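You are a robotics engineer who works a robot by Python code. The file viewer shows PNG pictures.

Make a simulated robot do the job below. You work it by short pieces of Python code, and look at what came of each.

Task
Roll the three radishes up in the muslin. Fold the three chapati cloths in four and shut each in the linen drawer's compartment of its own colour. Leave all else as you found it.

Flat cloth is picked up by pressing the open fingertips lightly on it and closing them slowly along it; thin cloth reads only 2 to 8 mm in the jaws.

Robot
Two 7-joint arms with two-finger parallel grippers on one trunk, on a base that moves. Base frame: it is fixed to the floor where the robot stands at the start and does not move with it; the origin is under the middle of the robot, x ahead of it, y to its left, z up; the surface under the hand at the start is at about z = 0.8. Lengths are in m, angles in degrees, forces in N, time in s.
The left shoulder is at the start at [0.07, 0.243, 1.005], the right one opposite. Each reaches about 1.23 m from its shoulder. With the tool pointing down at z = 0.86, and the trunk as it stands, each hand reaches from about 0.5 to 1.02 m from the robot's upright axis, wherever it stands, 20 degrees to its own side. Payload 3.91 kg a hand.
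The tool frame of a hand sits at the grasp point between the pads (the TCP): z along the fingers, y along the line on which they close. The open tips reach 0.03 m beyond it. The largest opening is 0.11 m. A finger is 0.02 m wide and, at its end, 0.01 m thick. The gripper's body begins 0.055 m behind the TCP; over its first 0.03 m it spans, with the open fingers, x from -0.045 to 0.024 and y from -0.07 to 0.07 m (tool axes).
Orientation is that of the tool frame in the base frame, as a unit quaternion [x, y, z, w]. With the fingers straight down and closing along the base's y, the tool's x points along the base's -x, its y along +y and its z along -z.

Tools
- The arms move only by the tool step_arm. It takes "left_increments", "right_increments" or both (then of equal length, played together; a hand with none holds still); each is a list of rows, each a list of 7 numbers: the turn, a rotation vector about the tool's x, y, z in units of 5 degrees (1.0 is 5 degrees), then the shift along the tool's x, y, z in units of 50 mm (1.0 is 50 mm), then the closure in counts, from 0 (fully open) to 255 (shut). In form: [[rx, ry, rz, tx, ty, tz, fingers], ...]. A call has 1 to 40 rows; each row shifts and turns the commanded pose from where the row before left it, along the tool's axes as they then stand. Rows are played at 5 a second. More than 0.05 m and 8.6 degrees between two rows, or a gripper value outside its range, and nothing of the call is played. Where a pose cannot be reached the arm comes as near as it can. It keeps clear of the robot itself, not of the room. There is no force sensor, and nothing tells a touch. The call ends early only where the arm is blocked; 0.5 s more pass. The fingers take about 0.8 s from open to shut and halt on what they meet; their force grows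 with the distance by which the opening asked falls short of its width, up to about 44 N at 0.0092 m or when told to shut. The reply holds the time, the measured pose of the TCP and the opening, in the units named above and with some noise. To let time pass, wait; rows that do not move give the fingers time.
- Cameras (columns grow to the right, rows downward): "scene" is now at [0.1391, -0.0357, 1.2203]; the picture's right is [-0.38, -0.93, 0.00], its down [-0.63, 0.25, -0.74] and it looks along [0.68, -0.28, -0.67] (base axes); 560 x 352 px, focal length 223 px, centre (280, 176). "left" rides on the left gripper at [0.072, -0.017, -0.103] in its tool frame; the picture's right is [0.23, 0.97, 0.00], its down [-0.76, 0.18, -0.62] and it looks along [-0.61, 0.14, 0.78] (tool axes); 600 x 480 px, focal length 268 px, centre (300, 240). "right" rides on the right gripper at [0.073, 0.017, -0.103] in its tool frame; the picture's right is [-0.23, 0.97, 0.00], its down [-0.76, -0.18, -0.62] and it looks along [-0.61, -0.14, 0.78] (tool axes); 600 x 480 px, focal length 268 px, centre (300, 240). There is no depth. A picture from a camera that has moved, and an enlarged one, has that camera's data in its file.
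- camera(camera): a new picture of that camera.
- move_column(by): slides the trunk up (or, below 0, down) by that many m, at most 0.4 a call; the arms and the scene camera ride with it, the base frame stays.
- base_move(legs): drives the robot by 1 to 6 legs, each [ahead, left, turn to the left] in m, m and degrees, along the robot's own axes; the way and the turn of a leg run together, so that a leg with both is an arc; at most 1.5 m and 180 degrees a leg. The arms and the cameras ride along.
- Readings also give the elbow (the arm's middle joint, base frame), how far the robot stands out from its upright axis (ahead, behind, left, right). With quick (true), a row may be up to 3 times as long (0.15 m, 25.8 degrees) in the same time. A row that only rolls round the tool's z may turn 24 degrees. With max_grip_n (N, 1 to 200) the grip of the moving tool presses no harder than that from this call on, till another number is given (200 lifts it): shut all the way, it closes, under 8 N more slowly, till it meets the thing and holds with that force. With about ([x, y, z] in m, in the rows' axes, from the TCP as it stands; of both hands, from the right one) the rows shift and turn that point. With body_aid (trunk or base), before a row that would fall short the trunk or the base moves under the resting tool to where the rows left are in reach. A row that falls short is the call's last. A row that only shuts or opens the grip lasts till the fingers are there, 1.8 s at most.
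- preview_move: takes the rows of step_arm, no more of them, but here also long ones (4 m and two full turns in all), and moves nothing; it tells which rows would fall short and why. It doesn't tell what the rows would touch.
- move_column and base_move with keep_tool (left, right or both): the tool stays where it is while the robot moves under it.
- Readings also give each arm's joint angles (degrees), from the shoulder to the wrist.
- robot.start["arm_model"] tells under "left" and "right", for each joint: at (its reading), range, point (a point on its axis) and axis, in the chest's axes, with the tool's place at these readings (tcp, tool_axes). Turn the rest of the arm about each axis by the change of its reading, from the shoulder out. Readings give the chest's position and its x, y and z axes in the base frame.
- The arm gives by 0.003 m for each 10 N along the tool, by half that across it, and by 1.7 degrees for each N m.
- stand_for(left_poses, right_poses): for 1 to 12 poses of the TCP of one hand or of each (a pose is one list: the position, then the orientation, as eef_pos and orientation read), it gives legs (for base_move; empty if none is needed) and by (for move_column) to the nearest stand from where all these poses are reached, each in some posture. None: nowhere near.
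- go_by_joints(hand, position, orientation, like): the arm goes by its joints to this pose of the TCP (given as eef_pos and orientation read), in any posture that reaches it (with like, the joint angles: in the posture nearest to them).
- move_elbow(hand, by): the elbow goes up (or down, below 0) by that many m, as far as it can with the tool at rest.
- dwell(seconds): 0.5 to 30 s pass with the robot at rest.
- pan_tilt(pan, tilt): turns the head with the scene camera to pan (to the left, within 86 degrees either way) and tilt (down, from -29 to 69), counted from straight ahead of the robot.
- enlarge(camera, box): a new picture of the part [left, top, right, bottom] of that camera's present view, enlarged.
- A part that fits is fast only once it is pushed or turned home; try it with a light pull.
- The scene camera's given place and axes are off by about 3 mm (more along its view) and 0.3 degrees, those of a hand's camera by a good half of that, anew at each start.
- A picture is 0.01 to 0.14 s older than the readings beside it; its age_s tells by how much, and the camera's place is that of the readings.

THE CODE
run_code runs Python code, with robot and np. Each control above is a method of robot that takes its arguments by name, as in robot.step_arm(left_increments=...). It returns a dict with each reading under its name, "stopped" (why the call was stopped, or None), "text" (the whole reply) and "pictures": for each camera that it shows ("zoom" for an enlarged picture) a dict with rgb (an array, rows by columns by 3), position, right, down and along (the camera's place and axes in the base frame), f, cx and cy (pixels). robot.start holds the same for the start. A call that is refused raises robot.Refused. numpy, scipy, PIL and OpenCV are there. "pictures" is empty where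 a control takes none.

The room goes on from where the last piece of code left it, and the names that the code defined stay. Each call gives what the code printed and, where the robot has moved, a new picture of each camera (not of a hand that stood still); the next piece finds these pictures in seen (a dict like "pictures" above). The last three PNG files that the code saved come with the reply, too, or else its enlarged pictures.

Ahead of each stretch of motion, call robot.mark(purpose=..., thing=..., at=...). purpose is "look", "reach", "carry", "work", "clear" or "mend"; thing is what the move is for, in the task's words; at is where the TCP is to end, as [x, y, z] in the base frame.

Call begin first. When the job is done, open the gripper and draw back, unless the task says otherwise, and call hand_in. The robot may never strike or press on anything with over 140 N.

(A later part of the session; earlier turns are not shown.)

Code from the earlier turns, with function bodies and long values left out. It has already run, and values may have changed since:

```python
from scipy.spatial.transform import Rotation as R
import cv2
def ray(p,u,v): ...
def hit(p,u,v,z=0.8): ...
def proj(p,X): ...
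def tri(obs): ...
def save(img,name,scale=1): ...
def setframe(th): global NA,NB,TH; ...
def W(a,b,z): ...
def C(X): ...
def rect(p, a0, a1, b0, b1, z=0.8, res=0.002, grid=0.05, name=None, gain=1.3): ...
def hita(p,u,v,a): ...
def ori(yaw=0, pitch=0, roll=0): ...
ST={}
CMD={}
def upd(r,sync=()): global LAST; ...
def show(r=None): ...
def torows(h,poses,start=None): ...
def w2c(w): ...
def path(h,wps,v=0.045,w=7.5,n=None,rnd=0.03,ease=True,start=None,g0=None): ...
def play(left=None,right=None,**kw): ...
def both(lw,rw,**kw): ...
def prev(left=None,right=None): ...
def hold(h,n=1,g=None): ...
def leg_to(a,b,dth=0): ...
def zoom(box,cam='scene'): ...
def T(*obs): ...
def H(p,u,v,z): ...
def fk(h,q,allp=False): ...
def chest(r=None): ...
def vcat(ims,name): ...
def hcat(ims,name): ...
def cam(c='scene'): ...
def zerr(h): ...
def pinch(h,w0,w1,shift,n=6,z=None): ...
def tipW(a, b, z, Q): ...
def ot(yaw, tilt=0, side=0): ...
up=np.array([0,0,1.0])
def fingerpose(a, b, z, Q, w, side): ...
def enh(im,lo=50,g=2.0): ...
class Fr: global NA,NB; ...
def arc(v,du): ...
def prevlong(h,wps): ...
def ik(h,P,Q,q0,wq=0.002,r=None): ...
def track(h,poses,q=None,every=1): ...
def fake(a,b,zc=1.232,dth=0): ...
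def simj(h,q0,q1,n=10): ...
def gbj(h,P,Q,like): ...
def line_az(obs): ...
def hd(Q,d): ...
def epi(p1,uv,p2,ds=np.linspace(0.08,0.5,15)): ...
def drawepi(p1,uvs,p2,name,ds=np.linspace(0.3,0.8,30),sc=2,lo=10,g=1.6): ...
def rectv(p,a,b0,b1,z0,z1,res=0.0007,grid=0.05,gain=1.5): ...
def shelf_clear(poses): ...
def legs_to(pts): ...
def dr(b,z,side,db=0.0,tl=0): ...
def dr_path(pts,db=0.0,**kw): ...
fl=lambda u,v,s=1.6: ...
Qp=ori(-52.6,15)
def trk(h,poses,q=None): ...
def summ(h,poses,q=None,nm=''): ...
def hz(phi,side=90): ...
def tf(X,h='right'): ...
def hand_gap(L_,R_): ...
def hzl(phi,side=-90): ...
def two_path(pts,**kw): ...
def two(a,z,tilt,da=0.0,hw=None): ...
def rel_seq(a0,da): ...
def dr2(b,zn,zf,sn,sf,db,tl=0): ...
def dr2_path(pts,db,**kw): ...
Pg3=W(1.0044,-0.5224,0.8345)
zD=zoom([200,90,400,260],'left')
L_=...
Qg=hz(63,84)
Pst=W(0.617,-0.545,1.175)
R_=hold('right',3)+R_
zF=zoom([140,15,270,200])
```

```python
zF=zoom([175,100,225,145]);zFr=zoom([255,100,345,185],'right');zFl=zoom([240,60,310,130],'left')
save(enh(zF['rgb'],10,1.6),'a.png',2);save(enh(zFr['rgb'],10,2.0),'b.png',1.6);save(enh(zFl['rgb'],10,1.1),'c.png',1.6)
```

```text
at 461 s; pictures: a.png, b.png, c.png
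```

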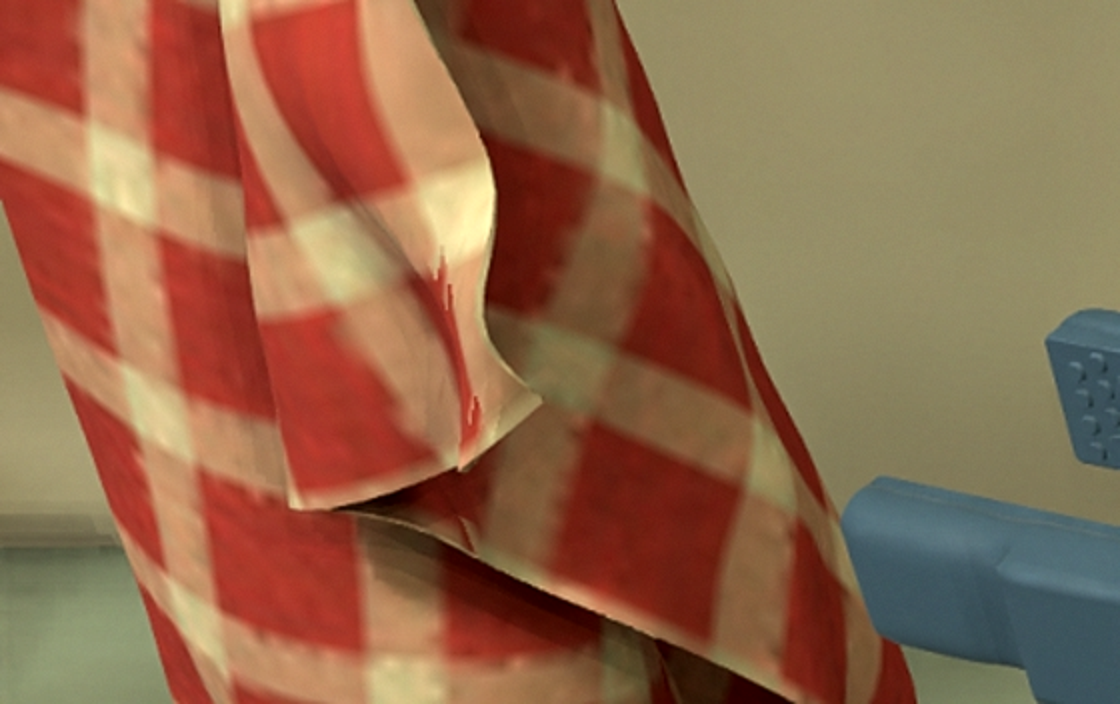

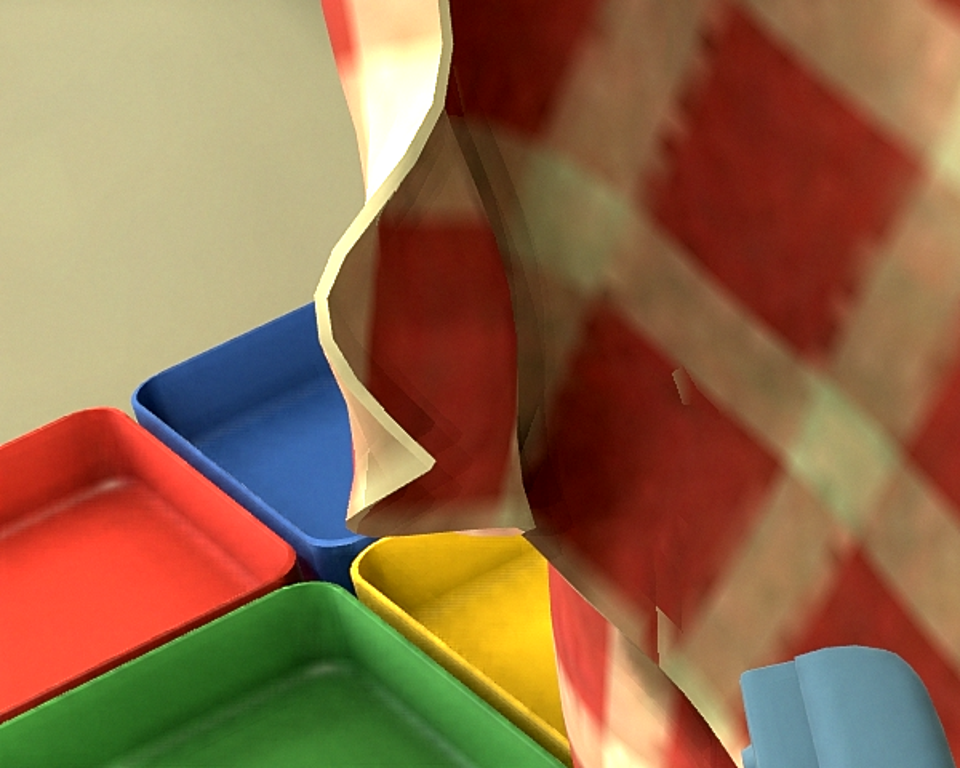

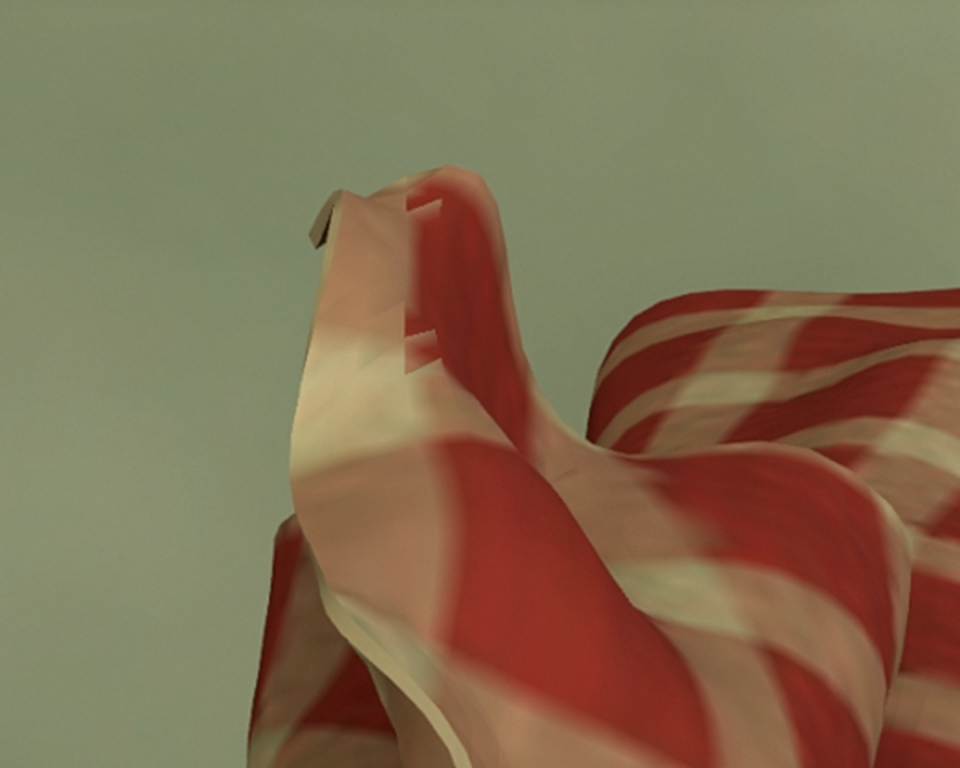

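```python
for nm,o in [('K3',[(zF,541/2,400/2),(zFr,435/1.6,465/1.6),(zFl,315/1.6,248/1.6)]),('h1',[(zF,460/2,470/2),(zFr,348/1.6,522/1.6)]),('h2',[(zF,448/2,466/2),(zFr,533/1.6,528/1.6)]),('e3',[(zF,486/2,320/2),(zFr,320/1.6,297/1.6),(zFl,340/1.6,192/1.6)]),('e2',[(zF,493/2,180/2),(zFr,448/1.6,60/1.6)]),('x1',[(zF,565/2,365/2),(zFr,575/1.6,220/1.6)]),('x2',[(zF,770/2,450/2),(zFr,840/1.6,450/1.6)]),('x3',[(zF,520/2,565/2),(zFr,545/1.6,545/1.6)])]:
    print(nm,end=' ');X=T(*o);print('    tool',tf(X))
```

```text
K3 [ 0.6642 -0.4506  1.1637] [array([-2.4, 10. ]), array([  3., -18.]), array([-10.9,   3. ])]
    tool [ 0.0013 -0.0034  0.1065]
h1 [ 0.6581 -0.4403  1.157 ] [array([3.1, 7.1]), array([  0.6, -15. ])]
    tool [-0.0048 -0.0135  0.1136]
h2 [ 0.6808 -0.4286  1.1421] [array([3.6, 8.1]), array([  0.9, -16.3])]
    tool [-0.0174  0.0014  0.1358]
e3 [ 0.6586 -0.4477  1.18  ] [array([-5.3, 11. ]), array([ -0.3, -16.5]), array([-18. ,  10.6])]
    tool [ 0.0174 -0.0097  0.1048]
e2 [ 0.6736 -0.4505  1.194 ] [array([1.8, 7.6]), array([  2.2, -17.8])]
    tool [0.0318 0.005  0.1076]
x1 [ 0.6778 -0.4518  1.1712] [array([ -4.9, -20.8]), array([-7.2, 46.9])]
    tool [0.0092 0.0093 0.1108]
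x2 [ 0.6861 -0.4751  1.1526] [array([ -7.2, -24.1]), array([-9.2, 56.5])]
    tool [-0.011   0.0273  0.0959]
x3 [ 0.6758 -0.4362  1.1365] [array([ -6.4, -16.4]), array([-2.8, 33.5])]
    tool [-0.0239  0.0005  0.1274]
at 461 s; pictures: none, as the robot has not moved
```

```python
drawepi(zFr,[(435/1.6,465/1.6),(575/1.6,220/1.6),(840/1.6,450/1.6),(545/1.6,545/1.6),(740/1.6,745/1.6)],zF,'a.png',ds=np.linspace(0.17,0.33,30),g=1.6)
drawepi(zFr,[(435/1.6,465/1.6),(575/1.6,220/1.6),(840/1.6,450/1.6),(545/1.6,545/1.6),(740/1.6,745/1.6)],zoom([230,60,370,200],'left'),'b.png',ds=np.linspace(0.17,0.33,30),g=1.1)
```

```text
at 463 s; pictures: a.png, b.png
```

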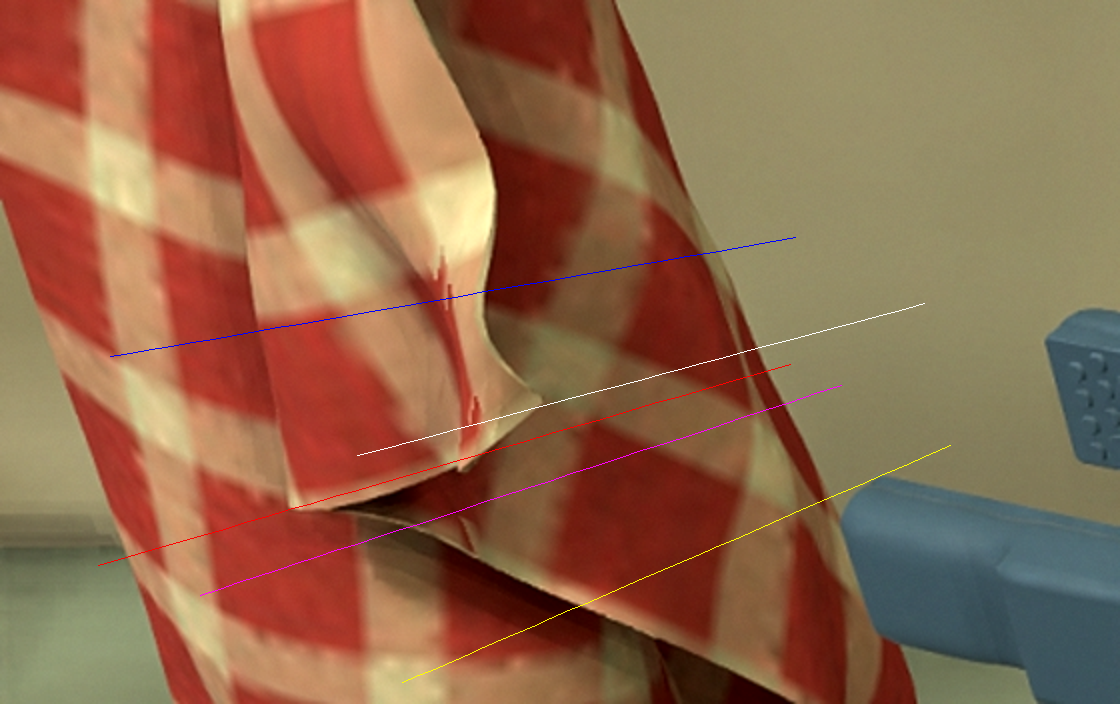

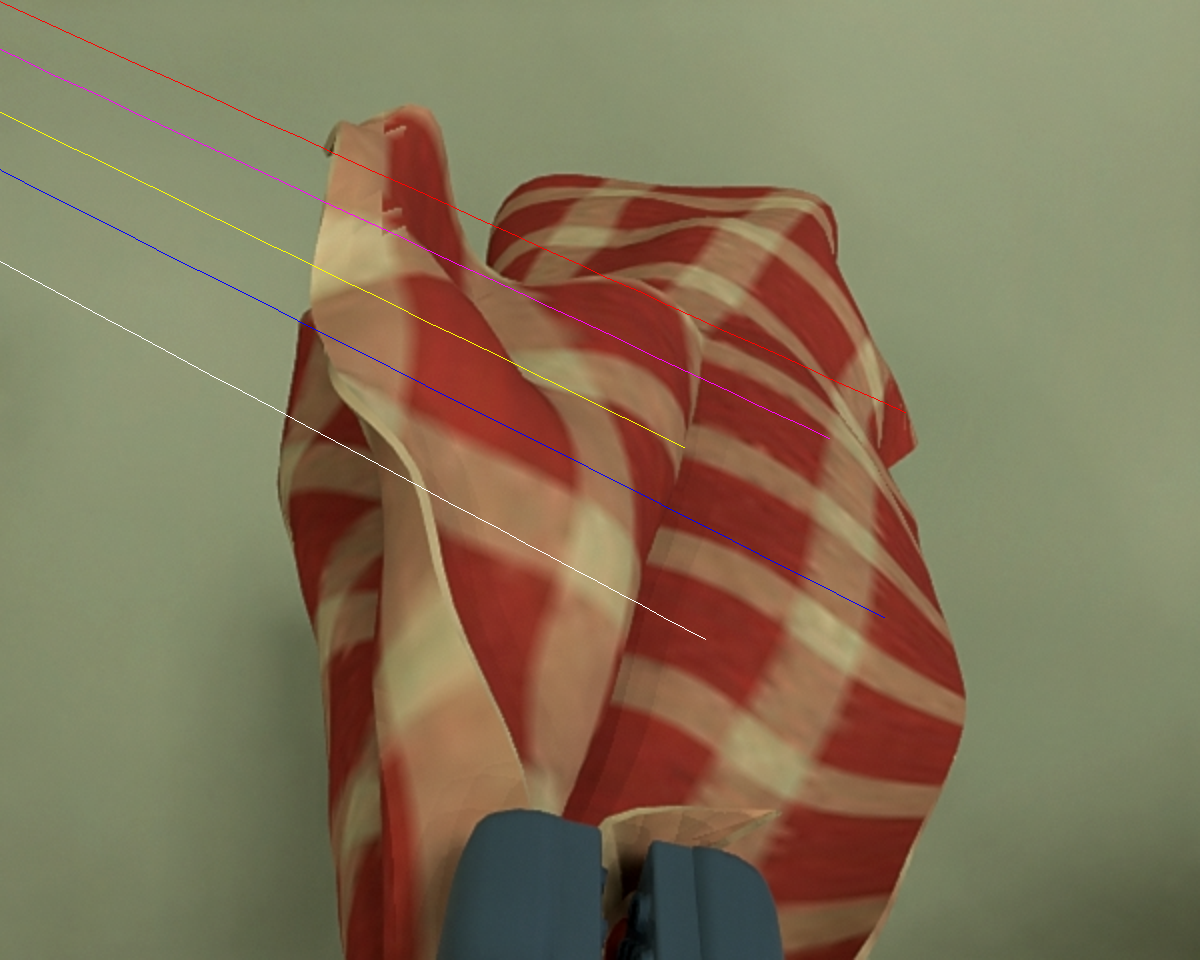

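```python
X=T((zF,565/2,365/2),(zFr,840/1.6,450/1.6));print(tf(X))
Pr,Qr=ST['right'];Pn=Pr+Qr.apply([0.007,-0.004,0.0955]);Qr=CMD['right'][1]
robot.mark(purpose='reach',thing='red chapati cloth',at=[float(x) for x in Pn])
R_=path('right',[(Pr+Qr.apply([0.006,-0.004,0.05]),Qr,w2c(0.04)),(Pn,Qr,w2c(0.04))],v=0.024)
R_+=[(Pn+Qr.apply([0,-0.0004*i,0.0005*i]),Qr,w2c(w)) for i,w in enumerate((0.028,0.016,0.004,0,0),1)]
play(right=R_);show()
zG=zoom([170,85,240,155]);zGr=zoom([240,110,370,240],'right')
hcat([enh(zG['rgb'],10,1.6),enh(zGr['rgb'],10,1.8)],'a.png')
```

```text
[ 0.7114 -0.4382  1.1403] [array([3.1, 8. ]), array([  1.9, -16.6])]
[-0.0186  0.0331  0.1413]
left abz [ 0.6971 -0.4105  1.3301] err [ 0.0021 -0.0005 -0.0019] 0.2deg w 0.0026 q [100.1, 51.1, -66.4, 118.1, 111.3, -114.0, 66.3] elb [0.5181 0.0045 1.3106]
right abz [ 0.6592 -0.4567  1.1701] err [ 0.0009 -0.0002 -0.0003] 0.1deg w 0.0018 q [61.2, 26.6, -67.4, 134.0, -158.5, 45.8, 48.6] elb [ 0.6016 -1.0886  1.0008]
t 466.1 stopped None base [-0.0833, -0.6302, -15.9] trunk [-0.678, 0.262]
at 466 s; pictures: scene, right, a.png
```

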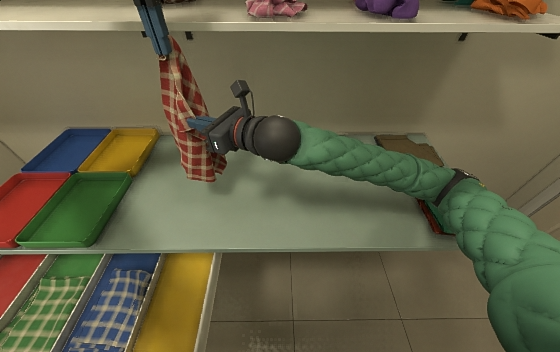

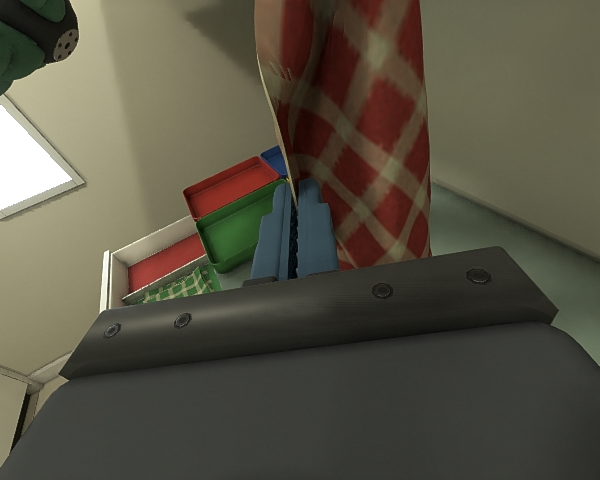

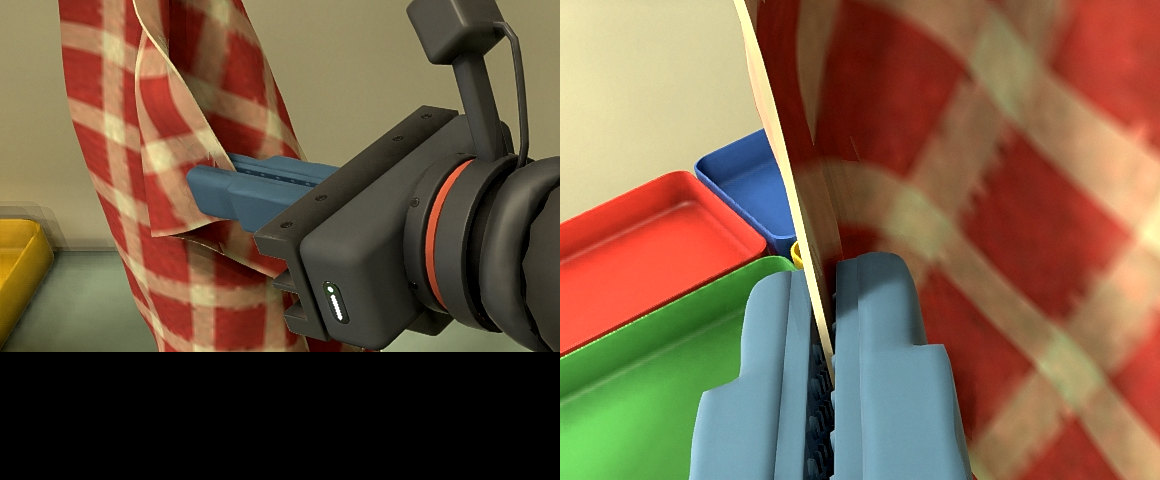

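```python
QR=ot(55,0,12);PR=tipW(0.69,-0.60,1.30,QR)[0]
QL=hzl(-93,-82);PL=W(0.665,-0.42,1.115)-QL.apply([0,0,0.03])
Lw=[(W(0.68,-0.345,1.30),ot(-22,0,-12),w2c(0.04)),(W(0.67,-0.335,1.19),hzl(-72,-46),None),(PL,QL,w2c(0.04))]
P0,Q0=CMD['left']
L_=[(P0+up*0.001+NA*0.002,Q0,w2c(0.04)),(P0+up*0.002+NA*0.003,Q0,w2c(0.04))]+path('left',Lw,v=0.04,w=8.0,rnd=0.06,g0=w2c(0.04),start=(P0+up*0.002+NA*0.003,Q0))
Rw=[(W(0.67,-0.52,1.235),hz(68,58)*R.from_euler('z',np.radians(-15))),(W(0.685,-0.59,1.315),ot(-45,0,22)),(PR,QR)]
R_=hold('right',3)+path('right',Rw,v=0.035,w=8.2,rnd=0.05)
summ('left',L_);summ('right',R_);print(hand_gap(L_,R_).min(),shelf_clear(L_),shelf_clear(R_));track('right',R_,every=3);prev(L_,R_)
```

```text
n 19 err 0.000 end [ 47.  75. -52. 125. 156. -48. -79.] q4max 131 q5 108..156 q6 -114..-46 q7 -79..66 step 11 elb [0.3  0.13 1.13]
 n 28 err 0.000 end [  96.   28.  -63.  113.  -73.  102. -146.] q4max 134 q5 -158..-69 q6 45..102 q7 -146..49 step 12 elb [ 0.65 -1.1   1.3 ]
0.11 0.045 0.044
0 [ 0.66 -0.46  1.17] [  61.   27.  -67.  134. -158.   45.   49.] 0.000 elb [ 0.6  -1.09  1.  ]
3 [ 0.66 -0.47  1.18] [  66.   29.  -69.  134. -151.   45.   46.] 0.000 elb [ 0.61 -1.11  1.05]
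6 [ 0.67 -0.51  1.23] [  86.   35.  -74.  131. -115.   50.   23.] 0.000 elb [ 0.62 -1.15  1.22]
9 [ 0.68 -0.54  1.26] [ 93.  36. -72. 125. -88.  59. -10.] 0.000 elb [ 0.62 -1.16  1.27]
12 [ 0.68 -0.57  1.3 ] [ 97.  34. -71. 119. -74.  75. -35.] 0.000 elb [ 0.62 -1.15  1.3 ]
15 [ 0.69 -0.59  1.32] [100.  32. -70. 115. -70.  87. -57.] 0.000 elb [ 0.63 -1.13  1.33]
18 [ 0.69 -0.6   1.32] [ 98.  31. -68. 114. -69.  91. -80.] 0.000 elb [ 0.63 -1.12  1.32]
21 [ 0.69 -0.6   1.32] [  97.   30.  -66.  113.  -70.   96. -104.] 0.000 elb [ 0.64 -1.11  1.31]
24 [ 0.69 -0.6   1.33] [  96.   29.  -65.  113.  -71.  100. -127.] 0.000 elb [ 0.65 -1.1   1.3 ]
27 [ 0.69 -0.61  1.33] [  96.   28.  -63.  113.  -73.  102. -146.] 0.000 elb [ 0.65 -1.1   1.3 ]
every row is in reach
at 466 s; pictures: scene
```

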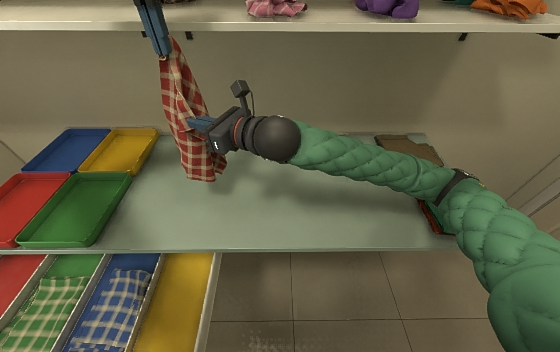

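```python
robot.mark(purpose='reach',thing='red chapati cloth',at=[float(x) for x in W(0.65,-0.54,1.11)])
Lrest,Rrest=L_[16:],R_[16:]
play(L_[:16],R_[:16]);show()
zH=zoom([200,20,340,215]);save(enh(zH['rgb'],10,1.5),'a.png',2)
```

```text
left abz [ 0.6711 -0.3681  1.151 ] err [ 0.003  -0.0026  0.    ] 0.5deg w 0.0406 q [58.5, 80.4, -55.6, 128.6, 136.5, -47.1, -53.6] elb [0.2743 0.1385 1.1861]
right abz [ 0.6879 -0.5906  1.3146] err [ 0.0024  0.0007 -0.0015] 0.2deg w 0.0018 q [104.8, 33.1, -75.8, 115.4, -67.1, 82.8, -57.7] elb [ 0.6121 -1.1417  1.3638]
t 470.4 stopped None base [-0.0833, -0.6301, -15.9] trunk [-0.678, 0.262]
at 471 s; pictures: scene, right, left, a.png
```

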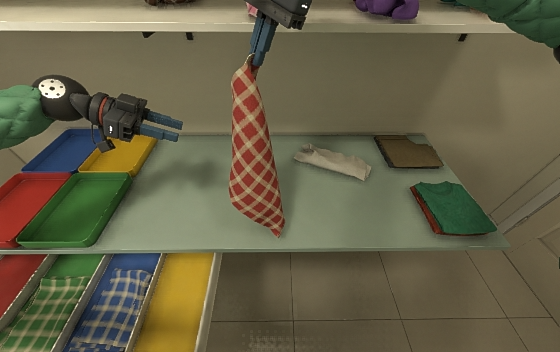

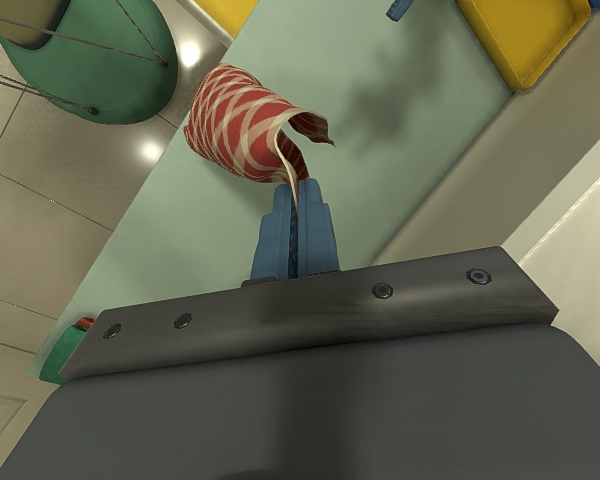

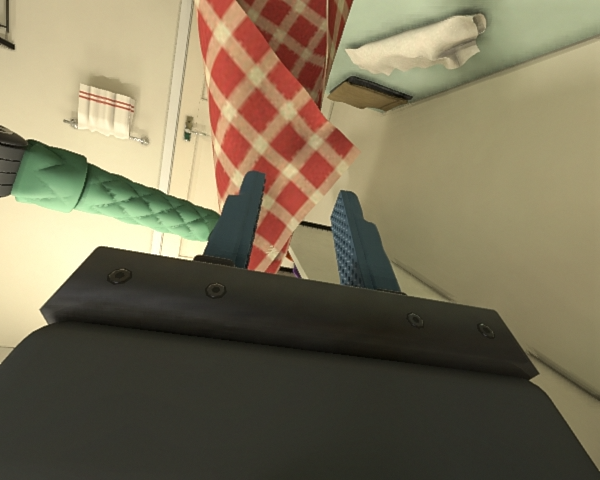

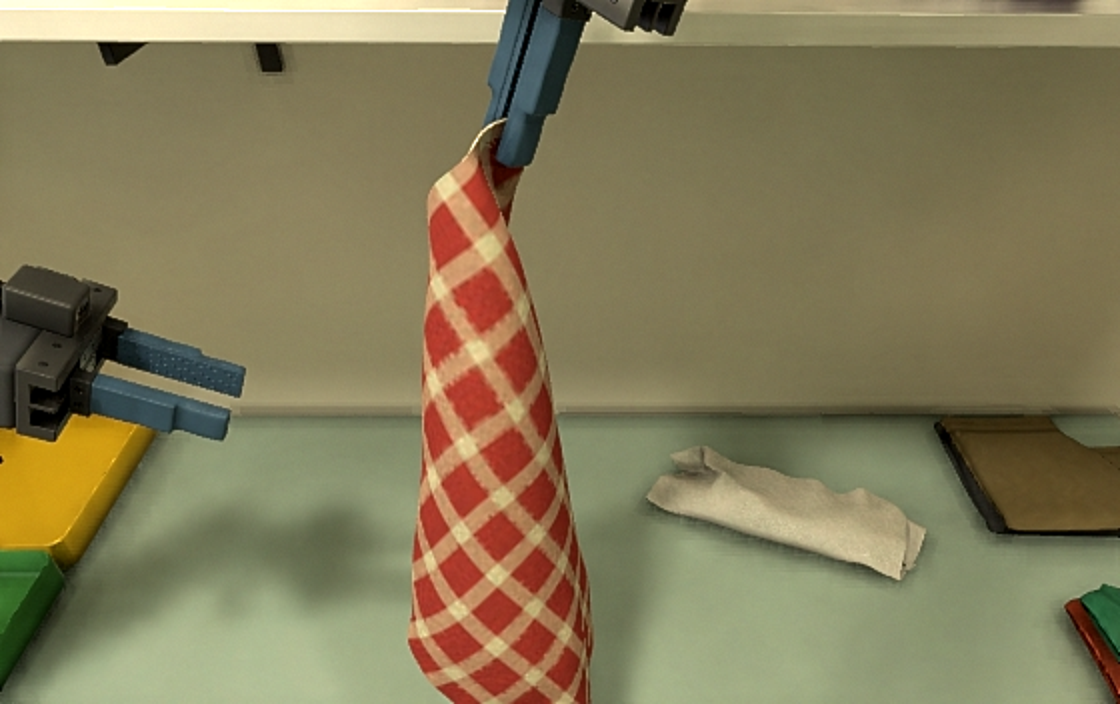

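```python
l=cam('left');rr=cam('right');save(np.hstack([l['rgb'],enh(rr['rgb'],10,1.5)]),'b.png')
L2=path('left',[(PL,QL)],n=5);R2=path('right',[(PR,QR)],w=7.0)
play(L2,R2);show()
zH=zoom([200,20,340,215]);save(enh(zH['rgb'],10,1.5),'a.png',2)
```

```text
left abz [ 0.6686 -0.3908  1.1178] err [ 0.0021 -0.0005 -0.0014] 0.1deg w 0.0406 q [49.1, 76.3, -54.5, 125.2, 157.6, -47.5, -81.0] elb [0.2992 0.1289 1.1461]
right abz [ 0.6924 -0.605   1.3288] err [ 0.0024  0.0013 -0.0005] 0.3deg w 0.0018 q [99.8, 29.1, -67.6, 113.2, -70.8, 98.9, -146.3] elb [ 0.6355 -1.1096  1.3306]
t 478.5 stopped None base [-0.0833, -0.6302, -15.9] trunk [-0.678, 0.262]
at 479 s; pictures: scene, right, left, b.png, a.png
```

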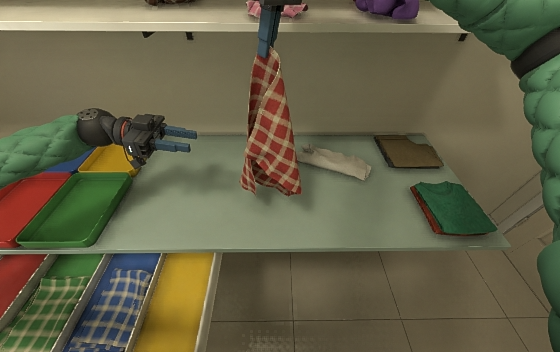

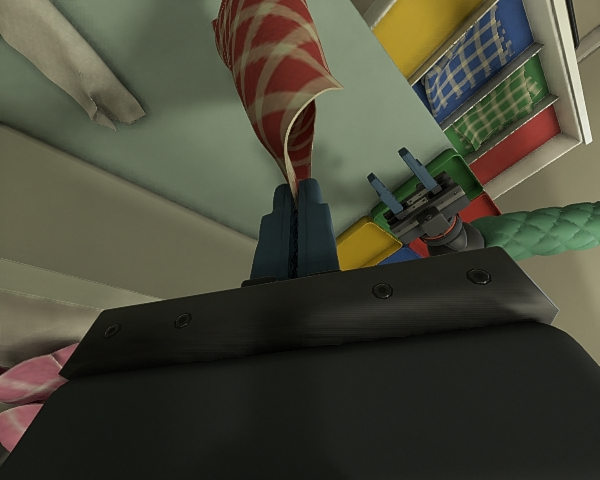

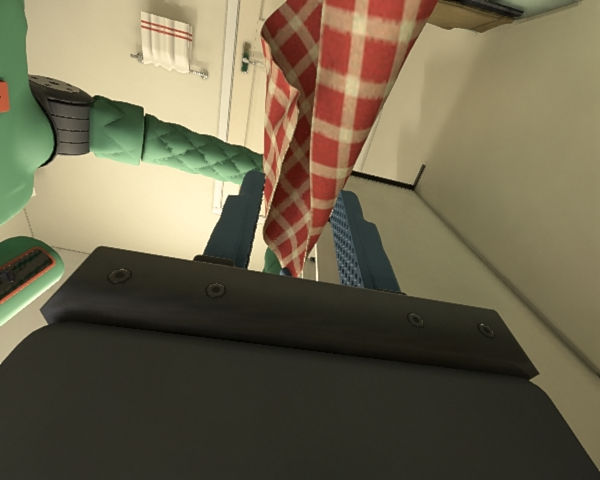

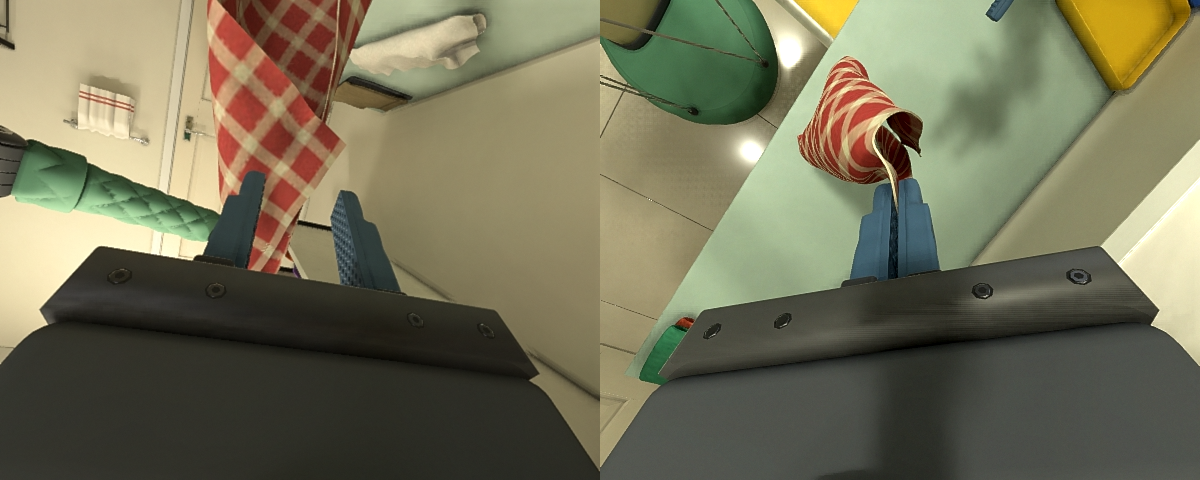

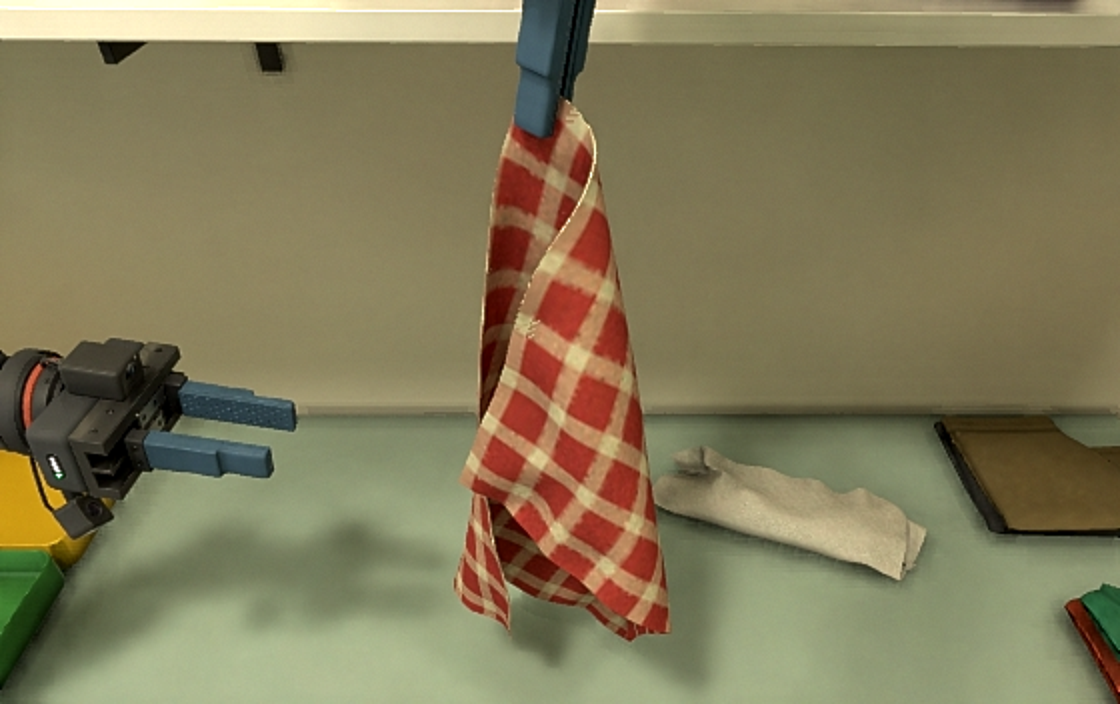

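```python
a_=zoom([225,125,295,185]);b_=zoom([240,50,340,140],'left');c_=zoom([280,55,370,135],'right')
save(enh(a_['rgb'],10,1.5),'a.png',2);hcat([enh(b_['rgb'],10,1.3),enh(c_['rgb'],10,1.7)],'b.png')
```

```text
at 483 s; pictures: a.png, b.png
```

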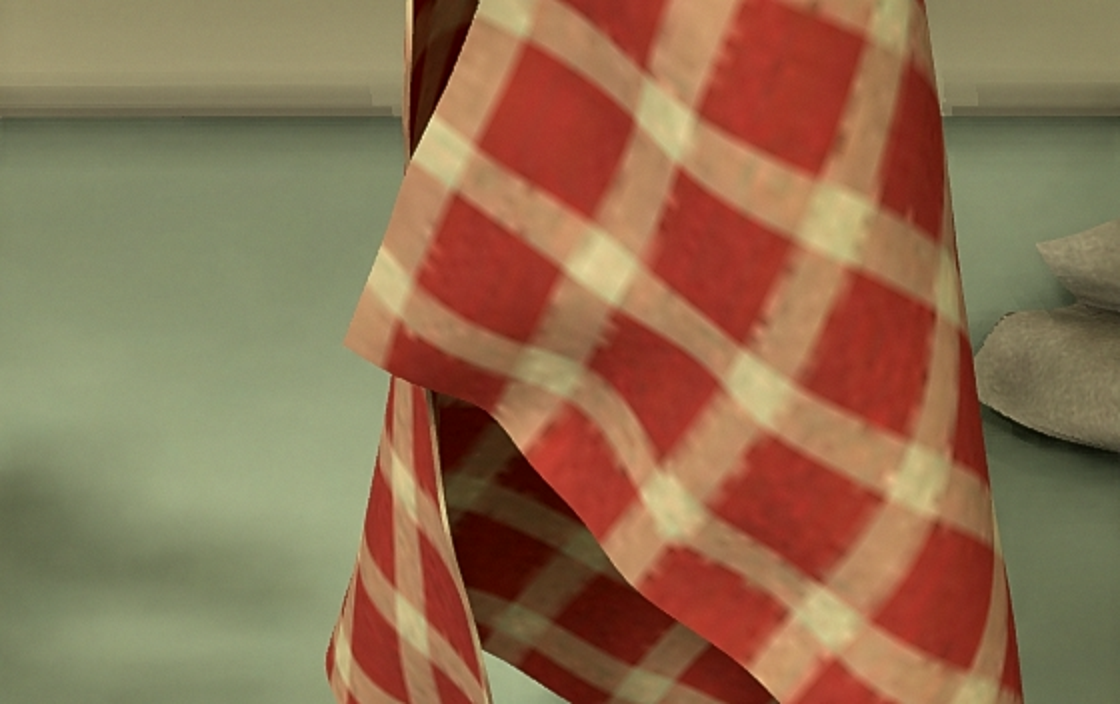

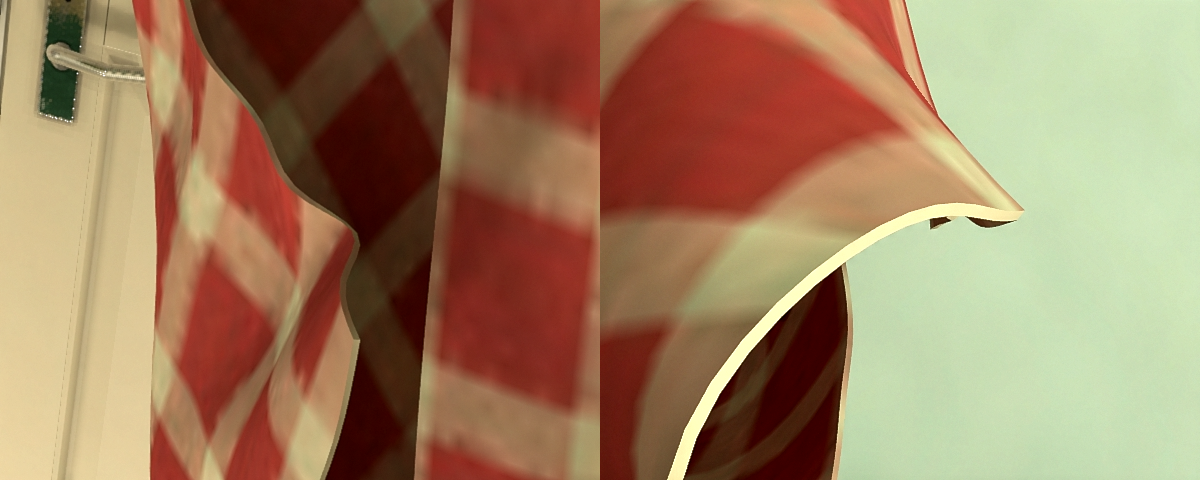

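```python
K1=T((a_,345/2,342/2),(b_,358,342),(c_,332,228))
K1b=T((a_,345/2,342/2),(b_,358,342))
h1=T((a_,432/2,390/2),(b_,343,290))
h2=T((a_,492/2,413/2),(b_,357,238))
e0=T((a_,387/2,282/2),(b_,325,412))
x1=T((a_,548/2,372/2),(b_,295,300))
for X in (h1,h2,e0,x1): d=K1b-X;print(np.degrees(np.arctan2(d[1],d[0])).round(),np.degrees(np.arctan2(d[2],np.hypot(*d[:2]))).round(),np.linalg.norm(d).round(3))
print(tf(K1b,'left'))
```

```text
[ 0.6593 -0.5369  1.0855] [array([1.3, 6.2]), array([ 6.6, 15.1]), array([0.8, 1.6])]
[ 0.6594 -0.5366  1.0855] [array([0.6, 6.1]), array([ 6.9, 15.5])]
[ 0.6542 -0.5546  1.0786] [array([0.2, 2.6]), array([3. , 6.3])]
[ 0.6548 -0.5667  1.071 ] [array([0.1, 3.4]), array([3.9, 8.3])]
[ 0.6576 -0.5476  1.1004] [array([ 1.4, 11.4]), array([11.2, 26.3])]
[ 0.6471 -0.5802  1.0859] [array([0.4, 9.2]), array([ 9.6, 20. ])]
74.0 20.0 0.02
81.0 26.0 0.034
81.0 -53.0 0.019
74.0 -1.0 0.045
[ 0.0116 -0.0013  0.1492]
at 483 s; pictures: none, as the robot has not moved
```

```python
def shift_of(p,q,uv,r=45):
    g=lambda x:cv2.cvtColor(np.ascontiguousarray(x['rgb']),cv2.COLOR_RGB2GRAY)
    u,v=map(int,uv);t=g(p)[v-r:v+r,u-r:u+r];res=cv2.matchTemplate(g(q),t,cv2.TM_CCOEFF_NORMED);_,m,_,loc=cv2.minMaxLoc(res);return np.array(loc)+r-[u,v],m
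a2=zoom([225,125,295,185]);b2=zoom([240,50,340,140],'left')
sa_,sb_=shift_of(a_,a2,(195,150)),shift_of(b_,b2,(325,340));print(sa_,sb_)
if np.abs(sa_[0]).max()<8 and np.abs(sb_[0]).max()<14:
    QL=hzl(-100,-75);dv=QL.apply([0,0,1]);Pn=W(*K1b)+dv*0.022-QL.apply([0.012,0.001,0])-dv*0.03
    L_=path('left',[(Pn-dv*0.05,QL,w2c(0.04)),(Pn,QL,w2c(0.04))],v=0.026)
    L_+=[(Pn+QL.apply([0,-0.0003*i,0.0005*i]),QL,w2c(w)) for i,w in enumerate((0.028,0.016,0.004,0,0),1)]
    summ('left',L_)
    robot.mark(purpose='reach',thing='red chapati cloth',at=[float(x) for x in Pn])
    play(L_);show()
    a3=zoom([205,120,295,185]);b3=zoom([230,100,380,220],'left')
    hcat([enh(a3['rgb'],10,1.5),enh(b3['rgb'],10,1.4)],'a.png')
```

```text
(array([-2, -1]), 0.9869086146354675) (array([4, 4]), 0.9877497553825378)
 n 12 err 0.000 end [ 60.  61. -65. 126. 136. -43. -62.] q4max 126 q5 136..154 q6 -48..-43 q7 -78..-62 step 4 elb [0.43 0.07 1.09]
left abz [ 0.6593 -0.5353  1.0969] err [ 0.002  -0.0013 -0.0017] 0.4deg w 0.0019 q [59.9, 61.5, -65.0, 127.8, 136.4, -42.7, -62.0] elb [0.4202 0.0679 1.1014]
right abz [ 0.6925 -0.605   1.3287] err [ 0.0025  0.0013 -0.0006] 0.3deg w 0.0018 q [99.9, 29.0, -67.6, 113.1, -70.7, 99.0, -146.1] elb [ 0.6377 -1.1098  1.3308]
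t 489.0 stopped None base [-0.0833, -0.6301, -15.9] trunk [-0.678, 0.262]
at 489 s; pictures: scene, left, a.png
```

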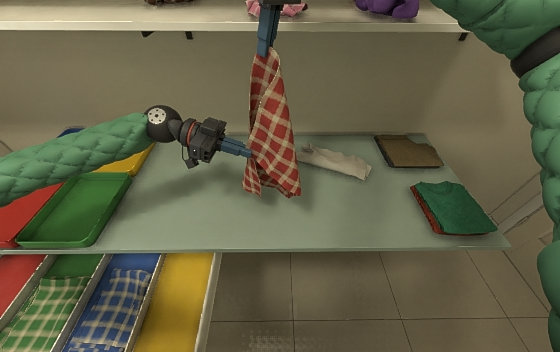

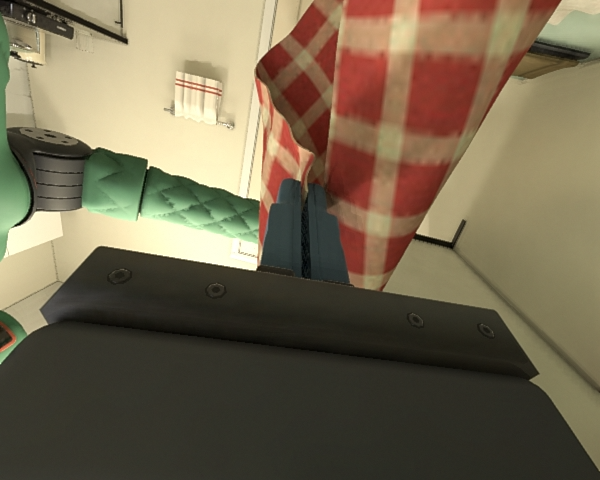

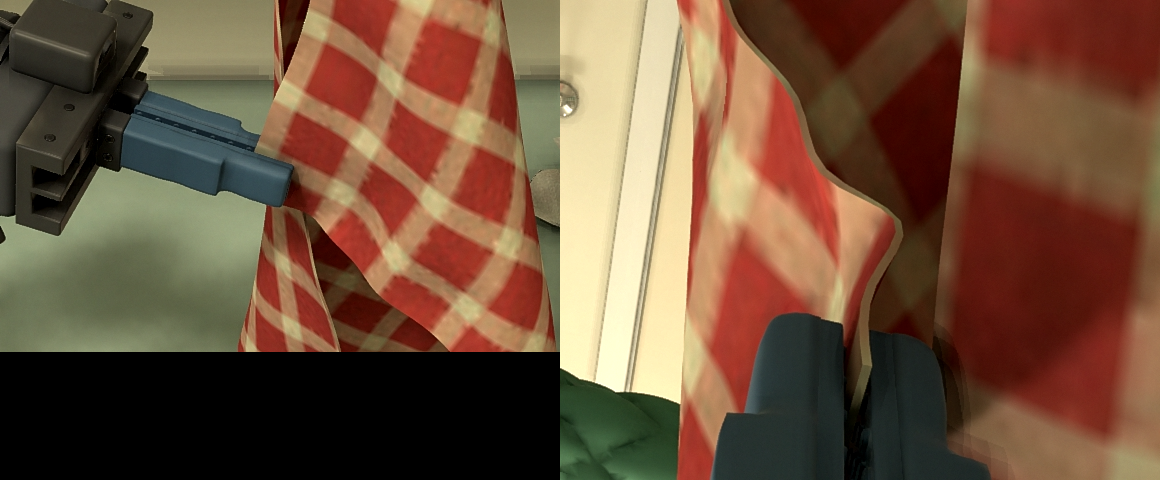

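```python
SL,SR=9,3;HW=0.128
Lf,Rf=two(0.60,1.24,0)
Lw=[tipW(0.635,-0.50,1.135,hzl(-96,-58)),tipW(0.61,-0.425,1.20,hzl(-91,-33)),Lf]
Rw=[tipW(0.665,-0.61,1.29,ot(7,0,11)),tipW(0.63,-0.62,1.268,ot(-42,0,8)),Rf]
L_,R_=both(Lw,Rw,v=0.04,w=8.3,rnd=0.06)
summ('left',L_);summ('right',R_);print(hand_gap(L_,R_).min(),shelf_clear(L_),shelf_clear(R_))
dd=[round(float(np.linalg.norm(P+Q.apply([0,0,.02])-P2-Q2.apply([0,0,.02]))),3) for (P,Q,_),(P2,Q2,_) in zip(L_,R_)];print(dd)
robot.mark(purpose='work',thing='red chapati cloth',at=[float(x) for x in Lf[0]])
play(L_,R_);show()
zH=zoom([110,70,330,245]);rectv(zH,0.60,-0.70,-0.28,0.78,1.30,res=0.0007).save('a.png')
```

```text
n 19 err 0.000 end [  98.   66.  -68.  132.  116. -101.  -18.] q4max 133 q5 116..135 q6 -101..-44 q7 -59..-18 step 4 elb [0.41 0.09 1.28]
 n 19 err 0.000 end [116.  33. -89. 125. -63.  87.   2.] q4max 125 q5 -70..-63 q6 87..98 q7 -142..2 step 8 elb [ 0.58 -1.14  1.44]
0.133 0.107 0.049
[0.22, 0.214, 0.209, 0.205, 0.202, 0.201, 0.2, 0.2, 0.201, 0.204, 0.208, 0.213, 0.219, 0.225, 0.231, 0.238, 0.246, 0.254, 0.258]
left abz [ 0.6005 -0.366   1.2691] err [ 0.0005 -0.0017 -0.0005] 0.2deg w 0.0019 q [98.4, 66.3, -67.5, 132.4, 116.3, -100.9, -18.3] elb [0.4072 0.0912 1.2833]
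right abz [ 0.6022 -0.627   1.2686] err [ 0.0022 -0.0004 -0.0014] 0.3deg w 0.0018 q [116.3, 33.0, -88.0, 125.6, -63.3, 87.4, 2.6] elb [ 0.582  -1.1409  1.4449]
t 493.8 stopped None base [-0.0833, -0.6301, -15.9] trunk [-0.678, 0.262]
at 494 s; pictures: scene, right, left, a.png
```

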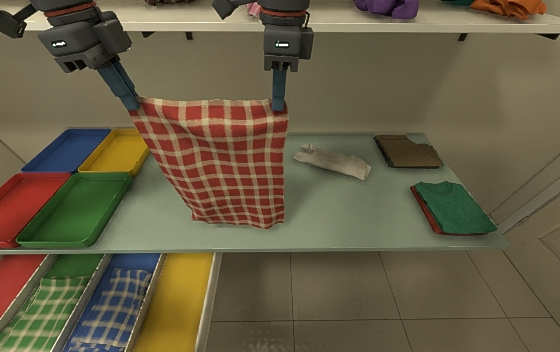

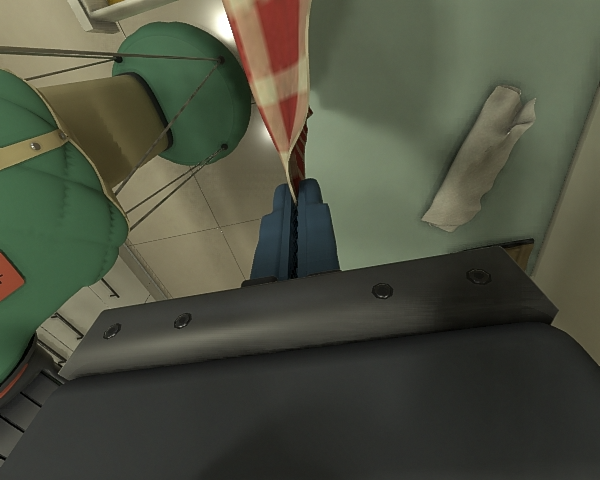

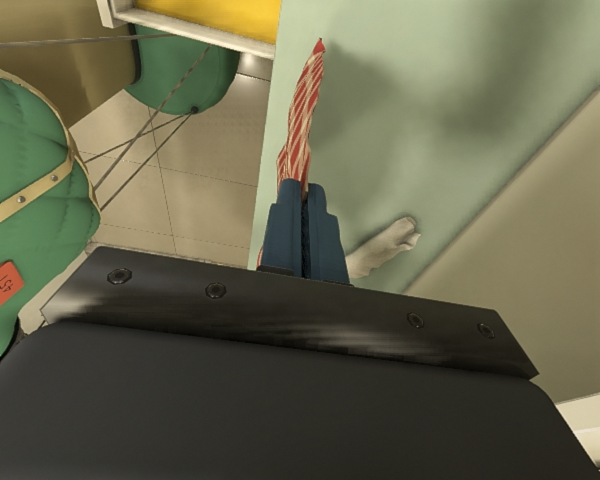

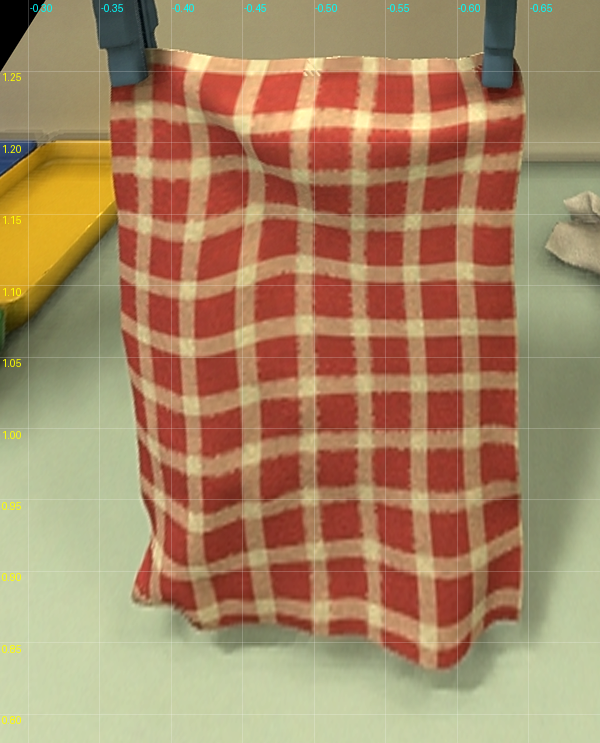

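```python
zH=zoom([110,70,330,245]);zl=zoom([265,10,365,130],'left')
hcat([rectv(zH,0.60,-0.70,-0.28,0.78,1.30,res=0.0008),zl['rgb']],'a.png')
```

```text
at 496 s; pictures: a.png
```

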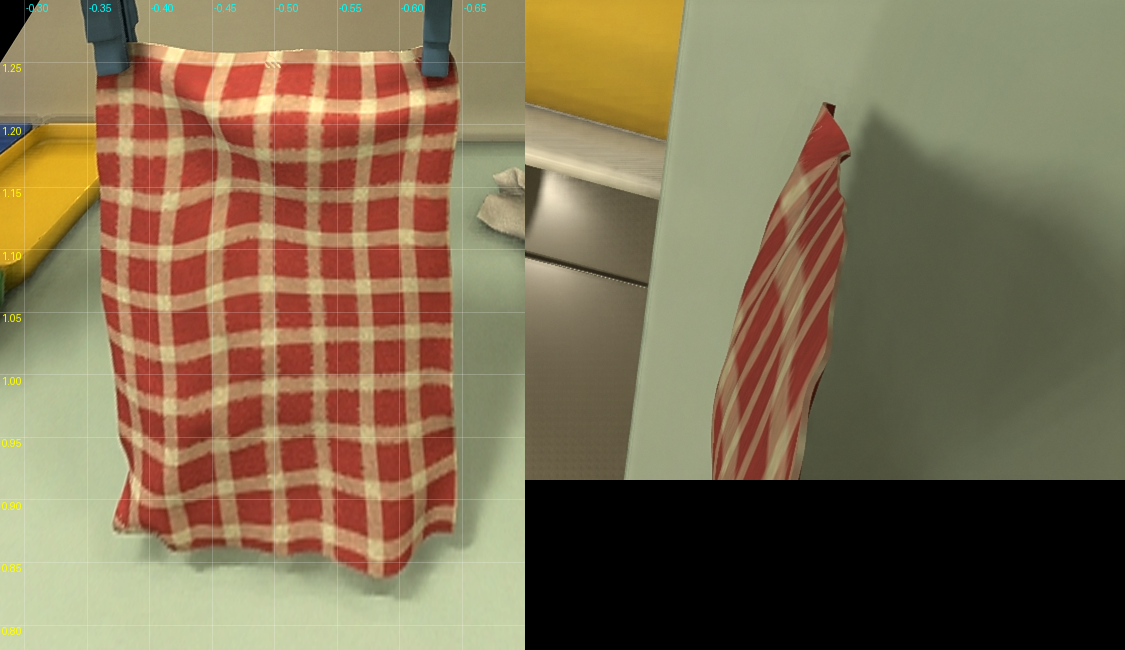

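```python
L_,R_=two_path([(0.618,1.198,0),(0.668,1.157,4),(0.738,1.090,9),(0.80,1.024,13),(0.847,0.977,8)],v=0.028,rnd=0.03)
summ('left',L_);summ('right',R_);print(shelf_clear(L_),shelf_clear(R_))
if min(shelf_clear(L_),shelf_clear(R_))>=0.02:
    robot.mark(purpose='work',thing='red chapati cloth',at=[float(x) for x in L_[-1][0]])
    play(L_,R_);show()
    zH=zoom([160,90,320,245]);rect(zH,0.55,0.95,-0.70,-0.28,res=0.0006).save('a.png')
```

```text
n 14 err 0.000 end [ 79.  56. -81. 110.  83. -81. -37.] q4max 132 q5 82..114 q6 -100..-81 q7 -37..-19 step 4 elb [0.49 0.04 1.17]
 n 14 err 0.000 end [  98.   29. -104.  104.  -93.   73.  -14.] q4max 125 q5 -96..-65 q6 73..87 q7 -14..1 step 4 elb [ 0.65 -1.1   1.29]
0.031 0.03
left abz [ 0.8451 -0.3656  1.0051] err [ 0.0022 -0.0013 -0.0012] 0.2deg w 0.0019 q [80.2, 57.2, -81.5, 111.3, 83.5, -79.9, -36.8] elb [0.4836 0.0446 1.1818]
right abz [ 0.847  -0.6284  1.0049] err [ 0.0042 -0.0018 -0.0018] 0.2deg w 0.0018 q [98.6, 28.6, -104.0, 105.3, -93.1, 73.5, -13.4] elb [ 0.6427 -1.1036  1.2977]
t 499.9 stopped None base [-0.0833, -0.6302, -15.9] trunk [-0.678, 0.262]
at 500 s; pictures: scene, right, left, a.png
```

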